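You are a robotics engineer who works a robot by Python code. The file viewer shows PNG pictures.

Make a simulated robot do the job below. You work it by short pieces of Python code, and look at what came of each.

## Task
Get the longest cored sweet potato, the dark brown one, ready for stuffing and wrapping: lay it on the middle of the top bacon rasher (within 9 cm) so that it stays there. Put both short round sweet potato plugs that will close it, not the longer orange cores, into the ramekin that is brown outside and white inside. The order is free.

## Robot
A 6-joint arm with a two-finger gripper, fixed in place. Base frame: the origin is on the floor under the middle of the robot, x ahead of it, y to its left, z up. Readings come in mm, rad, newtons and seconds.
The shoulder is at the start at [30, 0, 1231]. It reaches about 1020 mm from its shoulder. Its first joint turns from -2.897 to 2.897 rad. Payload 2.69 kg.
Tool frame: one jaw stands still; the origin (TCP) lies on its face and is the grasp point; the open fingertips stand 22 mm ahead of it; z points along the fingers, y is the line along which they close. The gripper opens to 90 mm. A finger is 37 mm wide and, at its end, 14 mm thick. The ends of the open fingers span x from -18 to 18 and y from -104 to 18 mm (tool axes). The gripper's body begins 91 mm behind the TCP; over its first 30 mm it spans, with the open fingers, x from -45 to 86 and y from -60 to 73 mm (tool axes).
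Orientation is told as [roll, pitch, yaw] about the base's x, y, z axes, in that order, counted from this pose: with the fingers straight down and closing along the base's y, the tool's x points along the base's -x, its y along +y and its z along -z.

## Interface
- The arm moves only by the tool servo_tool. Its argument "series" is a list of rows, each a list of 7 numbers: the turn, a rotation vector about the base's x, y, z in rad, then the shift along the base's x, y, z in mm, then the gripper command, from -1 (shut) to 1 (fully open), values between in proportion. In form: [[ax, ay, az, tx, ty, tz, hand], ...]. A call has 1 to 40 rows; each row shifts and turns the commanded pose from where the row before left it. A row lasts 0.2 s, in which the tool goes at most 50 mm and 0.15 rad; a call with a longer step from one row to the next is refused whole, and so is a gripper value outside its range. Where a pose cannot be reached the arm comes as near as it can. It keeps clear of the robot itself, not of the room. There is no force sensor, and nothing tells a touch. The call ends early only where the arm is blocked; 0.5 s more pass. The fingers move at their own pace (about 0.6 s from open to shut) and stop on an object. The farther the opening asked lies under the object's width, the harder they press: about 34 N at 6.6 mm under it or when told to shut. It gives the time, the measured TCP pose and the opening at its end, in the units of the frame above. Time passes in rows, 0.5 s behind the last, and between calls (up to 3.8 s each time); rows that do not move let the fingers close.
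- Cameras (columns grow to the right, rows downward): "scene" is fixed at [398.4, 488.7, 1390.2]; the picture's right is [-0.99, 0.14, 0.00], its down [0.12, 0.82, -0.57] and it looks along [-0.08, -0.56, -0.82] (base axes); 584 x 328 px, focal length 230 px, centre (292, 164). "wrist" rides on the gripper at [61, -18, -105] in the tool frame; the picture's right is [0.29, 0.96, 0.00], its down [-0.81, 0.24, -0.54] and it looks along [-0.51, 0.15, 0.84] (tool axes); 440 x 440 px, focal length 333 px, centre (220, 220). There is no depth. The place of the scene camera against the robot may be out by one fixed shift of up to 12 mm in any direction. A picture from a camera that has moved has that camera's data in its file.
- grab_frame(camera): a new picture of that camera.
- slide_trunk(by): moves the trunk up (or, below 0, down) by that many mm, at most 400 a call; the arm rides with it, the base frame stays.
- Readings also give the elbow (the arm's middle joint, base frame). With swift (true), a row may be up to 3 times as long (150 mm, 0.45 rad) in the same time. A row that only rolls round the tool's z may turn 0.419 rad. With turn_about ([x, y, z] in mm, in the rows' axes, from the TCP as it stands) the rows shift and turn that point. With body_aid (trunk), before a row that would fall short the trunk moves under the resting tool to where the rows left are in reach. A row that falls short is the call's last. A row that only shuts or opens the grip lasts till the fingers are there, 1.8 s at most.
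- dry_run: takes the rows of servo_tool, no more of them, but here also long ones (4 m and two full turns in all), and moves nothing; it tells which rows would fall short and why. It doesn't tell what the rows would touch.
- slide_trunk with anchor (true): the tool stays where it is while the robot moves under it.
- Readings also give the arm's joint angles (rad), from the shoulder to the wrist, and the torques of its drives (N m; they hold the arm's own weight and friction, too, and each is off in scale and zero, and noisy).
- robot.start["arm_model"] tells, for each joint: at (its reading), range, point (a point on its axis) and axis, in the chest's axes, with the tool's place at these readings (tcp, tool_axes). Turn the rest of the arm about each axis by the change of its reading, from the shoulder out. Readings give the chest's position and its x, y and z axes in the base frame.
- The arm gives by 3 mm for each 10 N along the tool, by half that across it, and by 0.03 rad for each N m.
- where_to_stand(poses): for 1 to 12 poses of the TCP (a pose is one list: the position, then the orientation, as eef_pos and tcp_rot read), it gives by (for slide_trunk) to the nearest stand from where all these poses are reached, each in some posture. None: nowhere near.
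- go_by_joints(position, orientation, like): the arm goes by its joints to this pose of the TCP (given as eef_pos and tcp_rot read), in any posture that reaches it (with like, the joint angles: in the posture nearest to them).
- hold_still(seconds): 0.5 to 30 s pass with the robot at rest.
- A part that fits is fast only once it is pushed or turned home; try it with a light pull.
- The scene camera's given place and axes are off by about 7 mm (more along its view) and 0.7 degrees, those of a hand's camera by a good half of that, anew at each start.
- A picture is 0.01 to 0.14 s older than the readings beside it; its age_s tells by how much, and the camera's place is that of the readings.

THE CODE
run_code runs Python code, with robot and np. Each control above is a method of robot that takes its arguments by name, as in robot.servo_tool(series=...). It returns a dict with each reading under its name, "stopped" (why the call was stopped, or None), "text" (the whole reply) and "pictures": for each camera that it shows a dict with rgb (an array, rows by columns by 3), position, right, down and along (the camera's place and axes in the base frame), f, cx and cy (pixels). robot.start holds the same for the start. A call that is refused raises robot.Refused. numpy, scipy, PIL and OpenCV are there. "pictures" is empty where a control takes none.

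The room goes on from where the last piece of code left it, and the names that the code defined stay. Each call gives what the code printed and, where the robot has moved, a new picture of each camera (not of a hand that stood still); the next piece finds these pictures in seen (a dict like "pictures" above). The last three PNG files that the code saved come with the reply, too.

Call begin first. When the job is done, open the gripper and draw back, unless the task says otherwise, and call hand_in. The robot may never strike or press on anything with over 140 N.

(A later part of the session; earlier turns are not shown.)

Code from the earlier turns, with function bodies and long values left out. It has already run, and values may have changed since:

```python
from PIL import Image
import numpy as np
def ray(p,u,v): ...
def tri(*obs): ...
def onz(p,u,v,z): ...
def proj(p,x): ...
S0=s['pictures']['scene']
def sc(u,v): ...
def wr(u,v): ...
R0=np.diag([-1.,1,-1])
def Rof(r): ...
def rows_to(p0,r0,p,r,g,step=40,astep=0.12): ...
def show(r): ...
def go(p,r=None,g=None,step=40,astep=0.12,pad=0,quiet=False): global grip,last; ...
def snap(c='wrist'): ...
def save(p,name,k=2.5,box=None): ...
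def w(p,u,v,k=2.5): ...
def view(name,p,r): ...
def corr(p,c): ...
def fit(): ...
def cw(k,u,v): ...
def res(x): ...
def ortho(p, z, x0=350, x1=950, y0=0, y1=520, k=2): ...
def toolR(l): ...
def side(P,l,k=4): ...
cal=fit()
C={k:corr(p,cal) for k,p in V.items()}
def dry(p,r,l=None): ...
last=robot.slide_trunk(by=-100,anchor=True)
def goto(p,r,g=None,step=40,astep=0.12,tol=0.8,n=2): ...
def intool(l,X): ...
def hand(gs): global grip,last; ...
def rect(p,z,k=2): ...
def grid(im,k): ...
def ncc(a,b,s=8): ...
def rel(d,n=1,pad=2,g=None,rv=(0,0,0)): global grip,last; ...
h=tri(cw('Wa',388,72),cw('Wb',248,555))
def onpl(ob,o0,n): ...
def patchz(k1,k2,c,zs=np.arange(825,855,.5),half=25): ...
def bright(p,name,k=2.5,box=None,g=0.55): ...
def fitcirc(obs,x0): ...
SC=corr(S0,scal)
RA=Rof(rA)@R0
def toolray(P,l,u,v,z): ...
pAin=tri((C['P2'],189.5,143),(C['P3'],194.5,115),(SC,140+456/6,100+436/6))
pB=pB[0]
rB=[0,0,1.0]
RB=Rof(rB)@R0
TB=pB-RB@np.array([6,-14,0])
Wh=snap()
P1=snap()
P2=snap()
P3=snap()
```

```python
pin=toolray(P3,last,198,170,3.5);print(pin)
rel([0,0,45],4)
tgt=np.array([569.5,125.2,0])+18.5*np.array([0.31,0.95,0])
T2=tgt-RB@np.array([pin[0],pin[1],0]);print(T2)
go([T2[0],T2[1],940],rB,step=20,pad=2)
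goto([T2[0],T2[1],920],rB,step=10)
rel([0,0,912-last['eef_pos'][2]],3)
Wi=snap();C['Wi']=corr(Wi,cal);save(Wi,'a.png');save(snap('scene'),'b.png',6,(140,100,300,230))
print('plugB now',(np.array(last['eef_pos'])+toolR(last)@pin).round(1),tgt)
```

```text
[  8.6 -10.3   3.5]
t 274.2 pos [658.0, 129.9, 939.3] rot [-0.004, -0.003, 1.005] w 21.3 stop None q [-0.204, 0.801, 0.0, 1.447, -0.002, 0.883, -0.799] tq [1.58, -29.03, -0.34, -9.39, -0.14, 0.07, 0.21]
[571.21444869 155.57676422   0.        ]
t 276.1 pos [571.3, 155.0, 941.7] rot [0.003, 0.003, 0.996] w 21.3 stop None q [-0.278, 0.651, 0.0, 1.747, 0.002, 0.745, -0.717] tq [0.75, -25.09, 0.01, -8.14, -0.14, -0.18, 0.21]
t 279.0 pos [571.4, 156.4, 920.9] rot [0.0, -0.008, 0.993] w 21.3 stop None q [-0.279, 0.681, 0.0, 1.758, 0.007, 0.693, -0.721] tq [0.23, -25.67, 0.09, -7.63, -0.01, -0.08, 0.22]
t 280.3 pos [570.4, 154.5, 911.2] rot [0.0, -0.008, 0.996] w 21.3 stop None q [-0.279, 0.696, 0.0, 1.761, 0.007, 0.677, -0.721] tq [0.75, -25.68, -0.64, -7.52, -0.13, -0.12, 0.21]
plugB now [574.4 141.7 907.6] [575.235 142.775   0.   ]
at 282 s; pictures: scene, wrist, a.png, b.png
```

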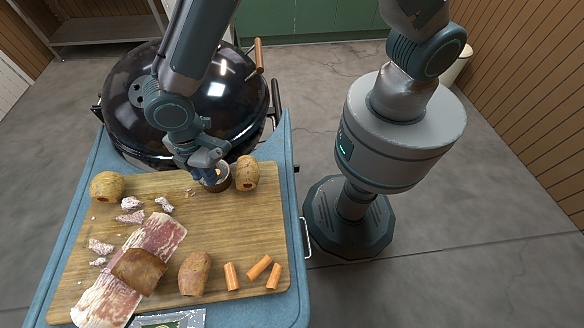

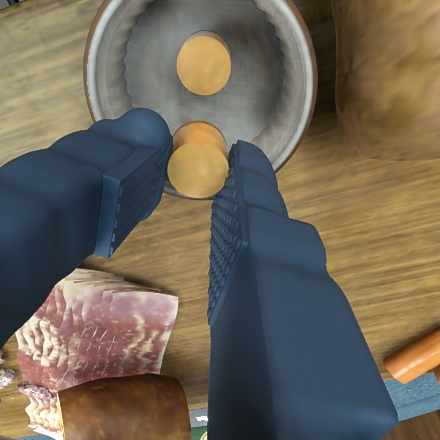

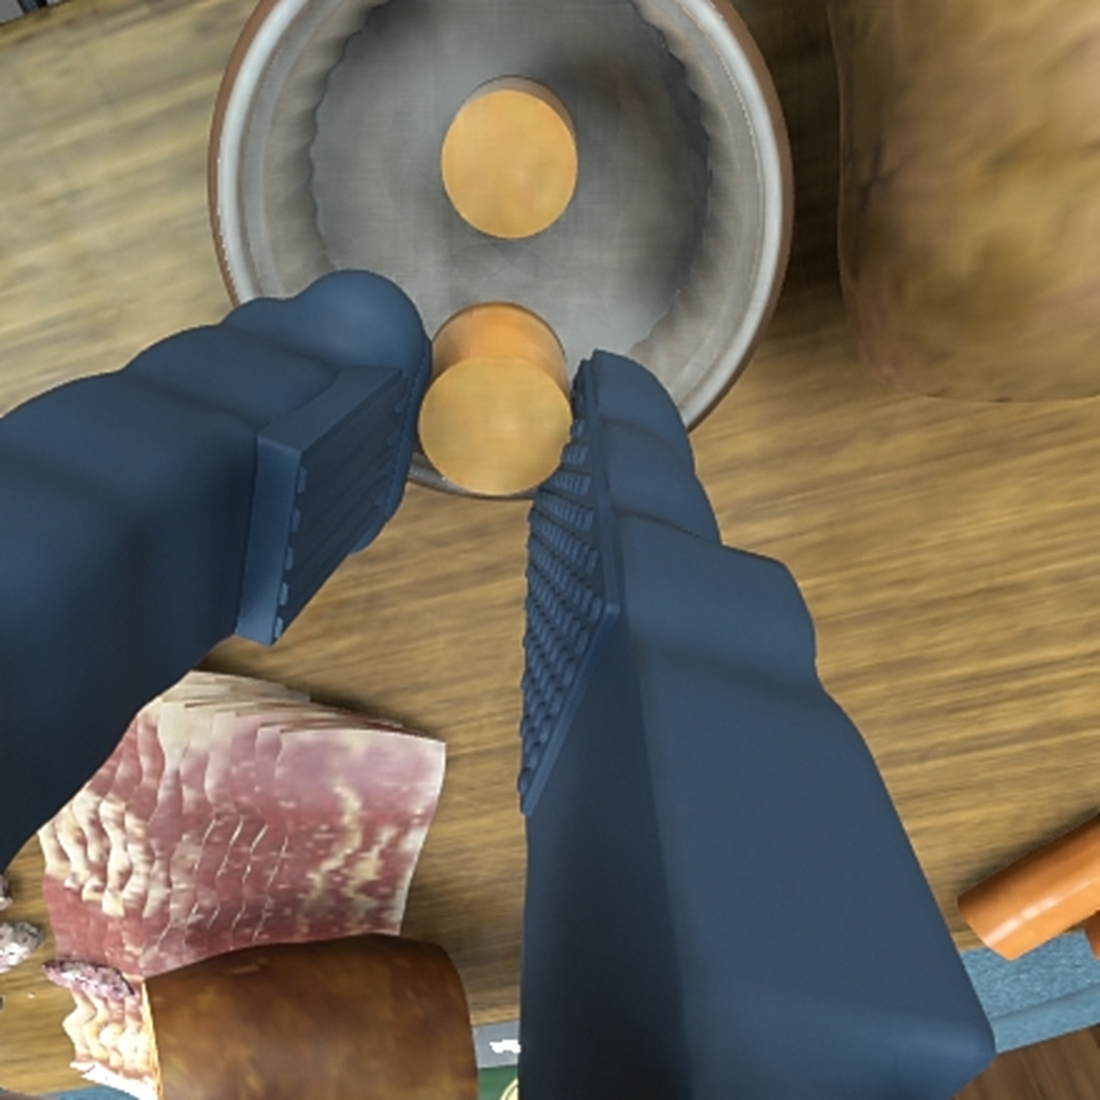

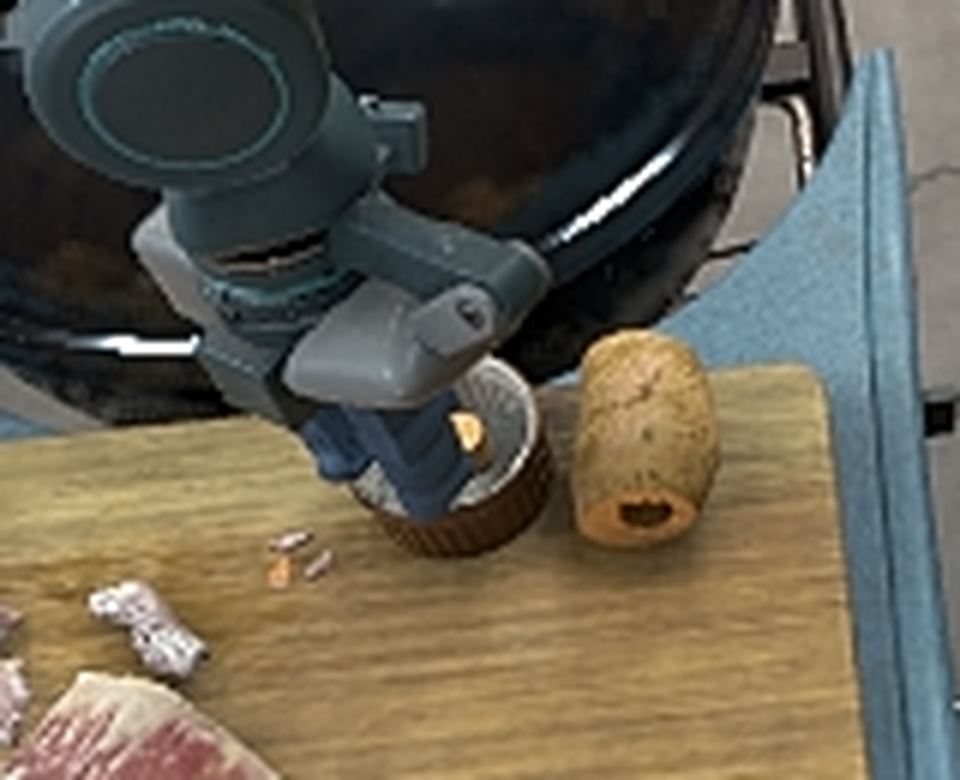

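```python
a=intool(last,onz(*cw('Wi',510,163),868.8));print('A',a,'B',pin,np.hypot(*(a-pin)[:2]))
print('floor edge',[intool(last,onz(*cw('Wi',*uv),847.5)) for uv in [(312,160),(710,180),(625,368),(345,25)]])
assert np.hypot(*(a-pin)[:2])>24
hand([-0.65,-0.55,-0.47,-0.42,-0.42,-0.42])
P2=snap()
rel([0,0,50],4)
P3=snap()
Image.fromarray(np.hstack([P2['rgb'],P3['rgb']])).resize((1320,660),Image.LANCZOS).save('a.png')
```

```text
A [ 35.5 -16.7  42.1] B [  8.6 -10.3   3.5] 27.650858937834098
floor edge [array([ 22.1, -52.6,  63.5]), array([40.6, 20.7, 63.4]), array([ 0.5, 17.9, 63.7]), array([ 45.4, -50.1,  63.3])]
t 288.4 pos [570.5, 156.0, 911.2] rot [0.001, -0.004, 0.994] w 25.9 stop None q [-0.281, 0.698, 0.0, 1.756, 0.003, 0.684, -0.716] tq [0.71, -24.97, -0.34, -8.04, -0.09, 0.01, 0.19]
t 290.4 pos [570.7, 156.1, 961.8] rot [0.001, -0.004, 0.994] w 25.9 stop None q [-0.279, 0.616, 0.0, 1.742, 0.003, 0.778, -0.717] tq [0.51, -24.37, -0.17, -8.62, -0.06, -0.07, 0.15]
at 291 s; pictures: scene, wrist, a.png
```

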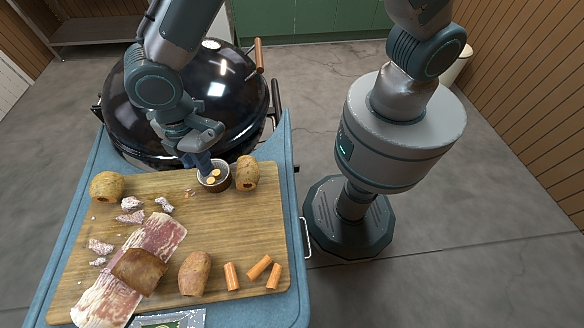

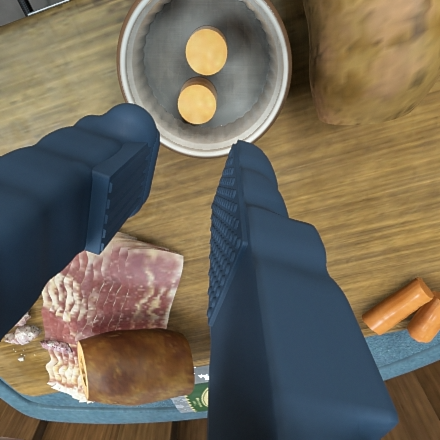

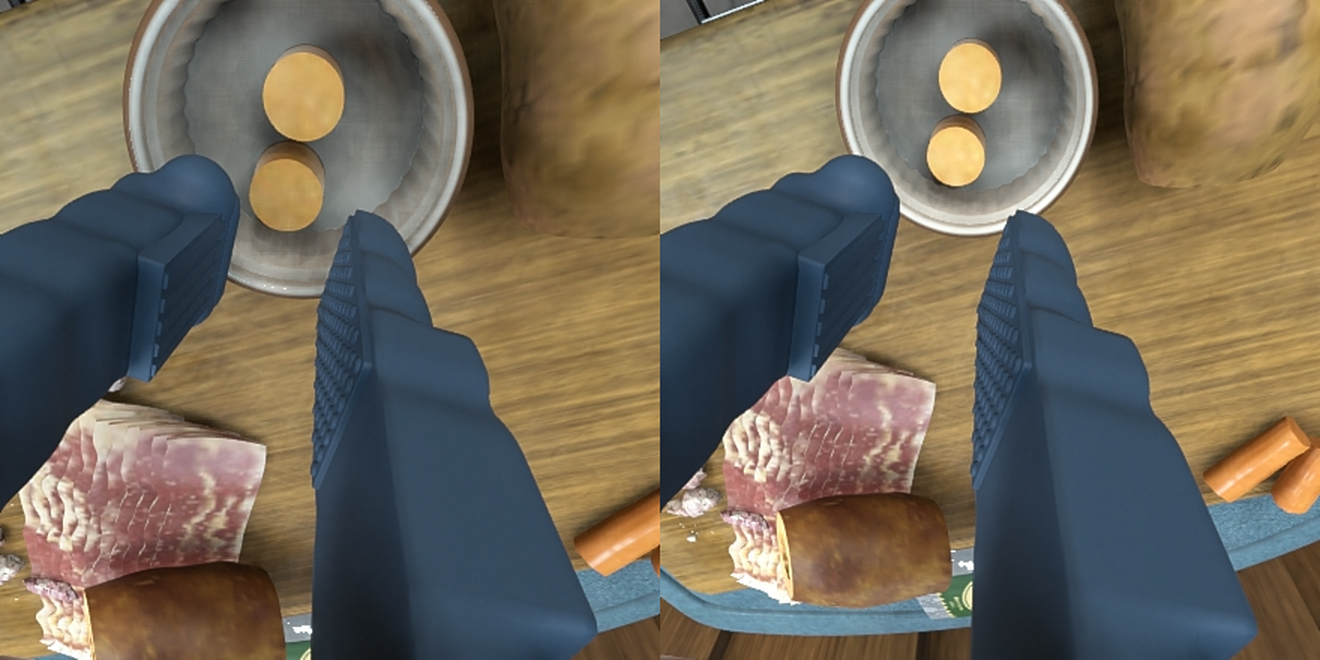

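```python
go([600,230,1000],rB,g=1,step=25)
goto([640,270,980],[0,-0.1,1.047],step=25,n=0)
Wj=snap();Cj=corr(Wj,cal)
print('hole expected at',proj(Cj,h[0])*2.5);save(Wj,'a.png')
go([500,290,1080],[0,0,0.4],step=30)
go([300,330,1130],[0,0,0],step=30,pad=2)
last=robot.hold_still(seconds=5)
S1=snap('scene')
f=lambda P:np.array(Image.fromarray(P['rgb']).crop((40,140,310,328)).resize((810,564),Image.LANCZOS))
Image.fromarray(np.hstack([f(S0),f(S1)])).save('b.png')
```

```text
t 296.4 pos [599.0, 229.7, 999.9] rot [0.002, 0.005, 0.995] w 89.1 stop None q [-0.384, 0.67, 0.0, 1.517, -0.002, 0.956, -0.609] tq [1.22, -26.09, -0.24, -9.7, -0.11, -0.1, 0.21]
t 297.7 pos [640.5, 269.3, 979.4] rot [0.001, -0.103, 1.05] w 89.1 stop None q [-0.393, 0.77, 0.0, 1.389, 0.08, 0.897, -0.705] tq [0.67, -28.41, 0.29, -9.45, -0.02, -0.28, 0.19]
hole expected at [251.36258865 549.0128178 ]
t 301.5 pos [502.4, 291.1, 1082.0] rot [-0.005, 0.0, 0.4] w 89.1 stop None q [-0.557, 0.442, 0.0, 1.672, -0.007, 1.026, 0.159] tq [0.34, -22.69, 0.06, -10.64, -0.15, 0.1, 0.24]
t 303.9 pos [298.3, 329.5, 1129.0] rot [0.003, -0.001, 0.0] w 89.1 stop None q [-0.888, 0.105, 0.0, 2.016, 0.002, 1.018, 0.887] tq [1.36, -13.62, -0.56, -10.42, -0.09, 0.11, 0.21]
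at 310 s; pictures: scene, wrist, a.png, b.png
```

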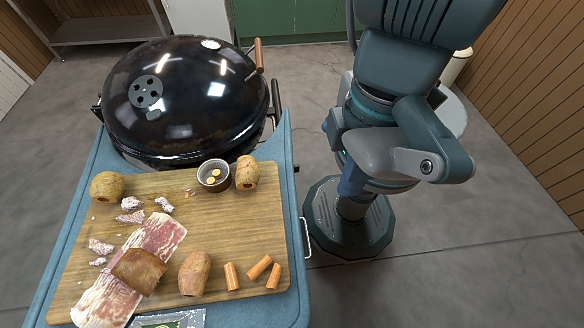

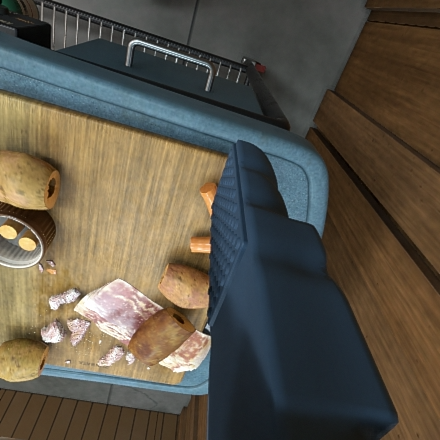

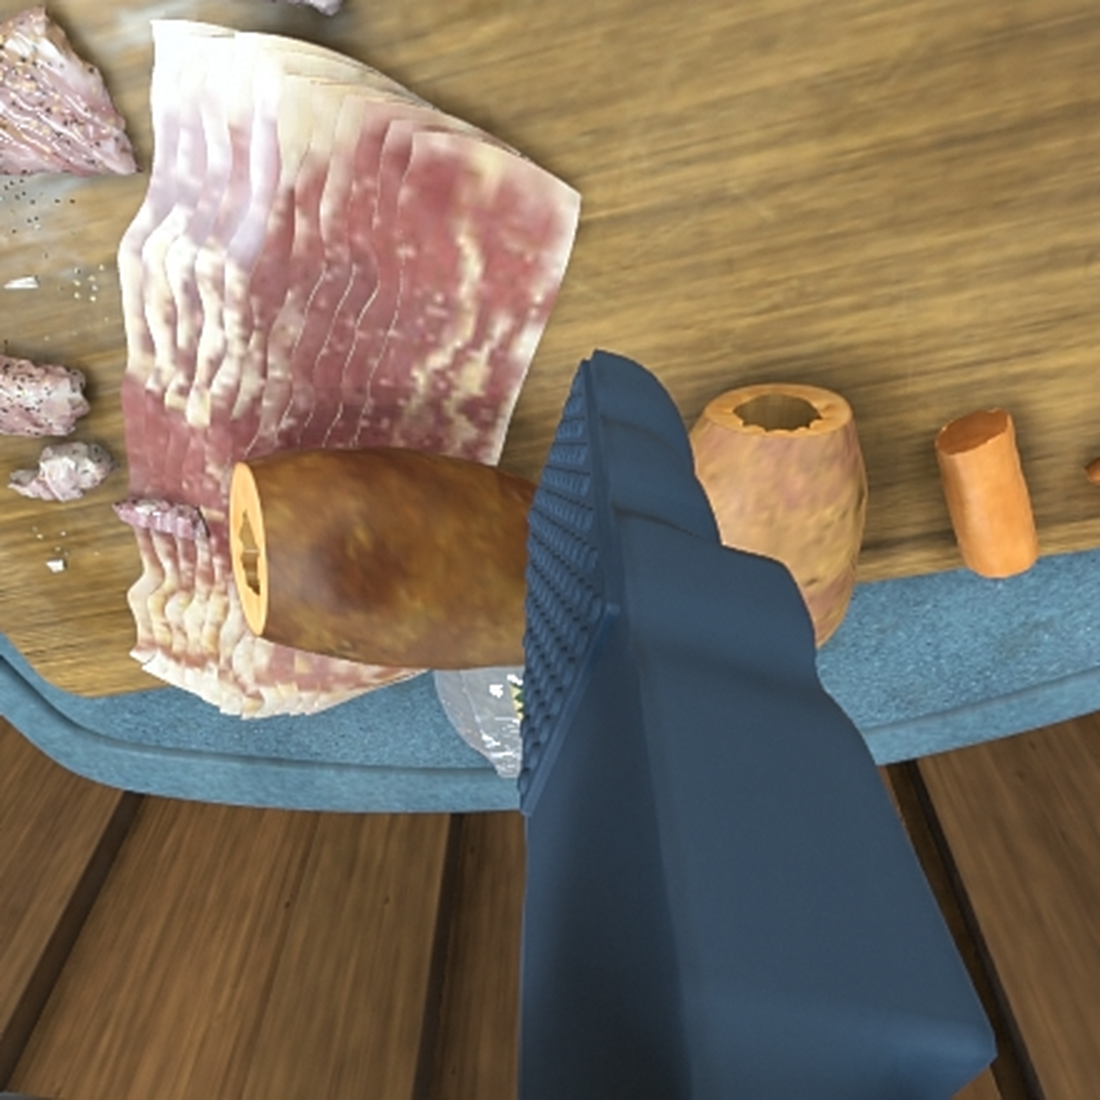

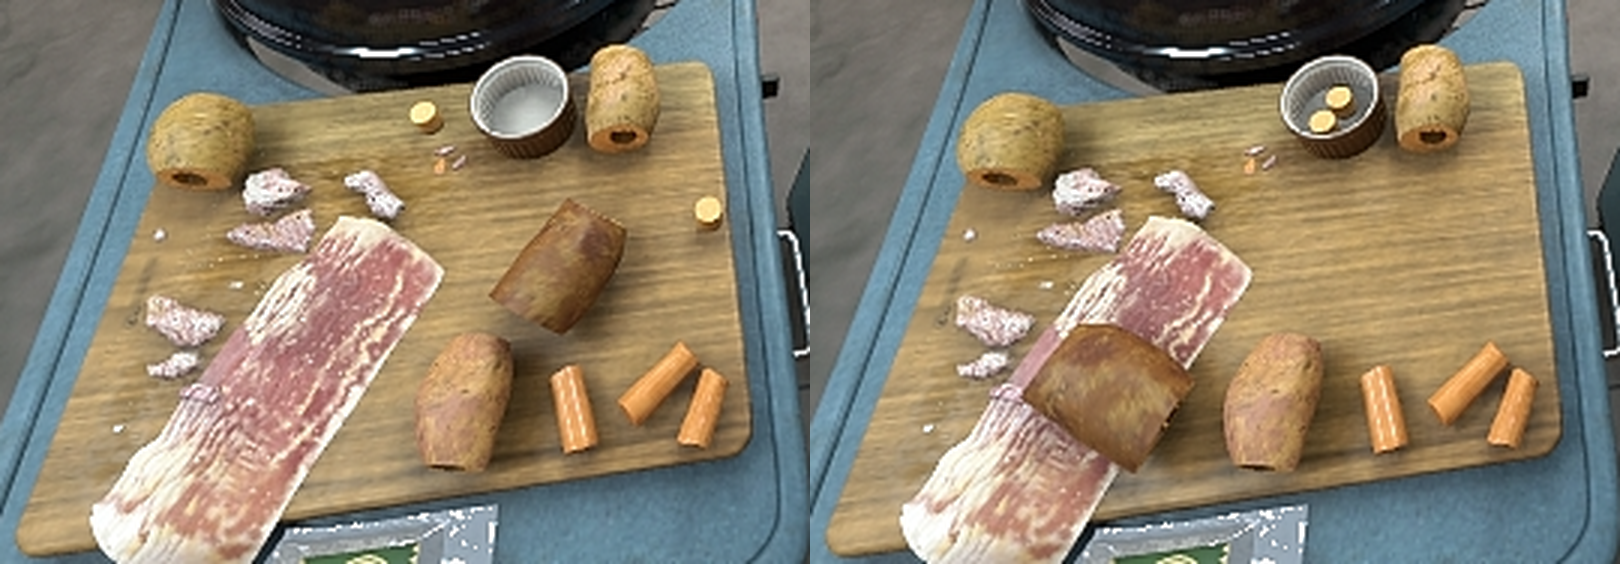

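Request:
hand_in()

```text
Handed in.
```

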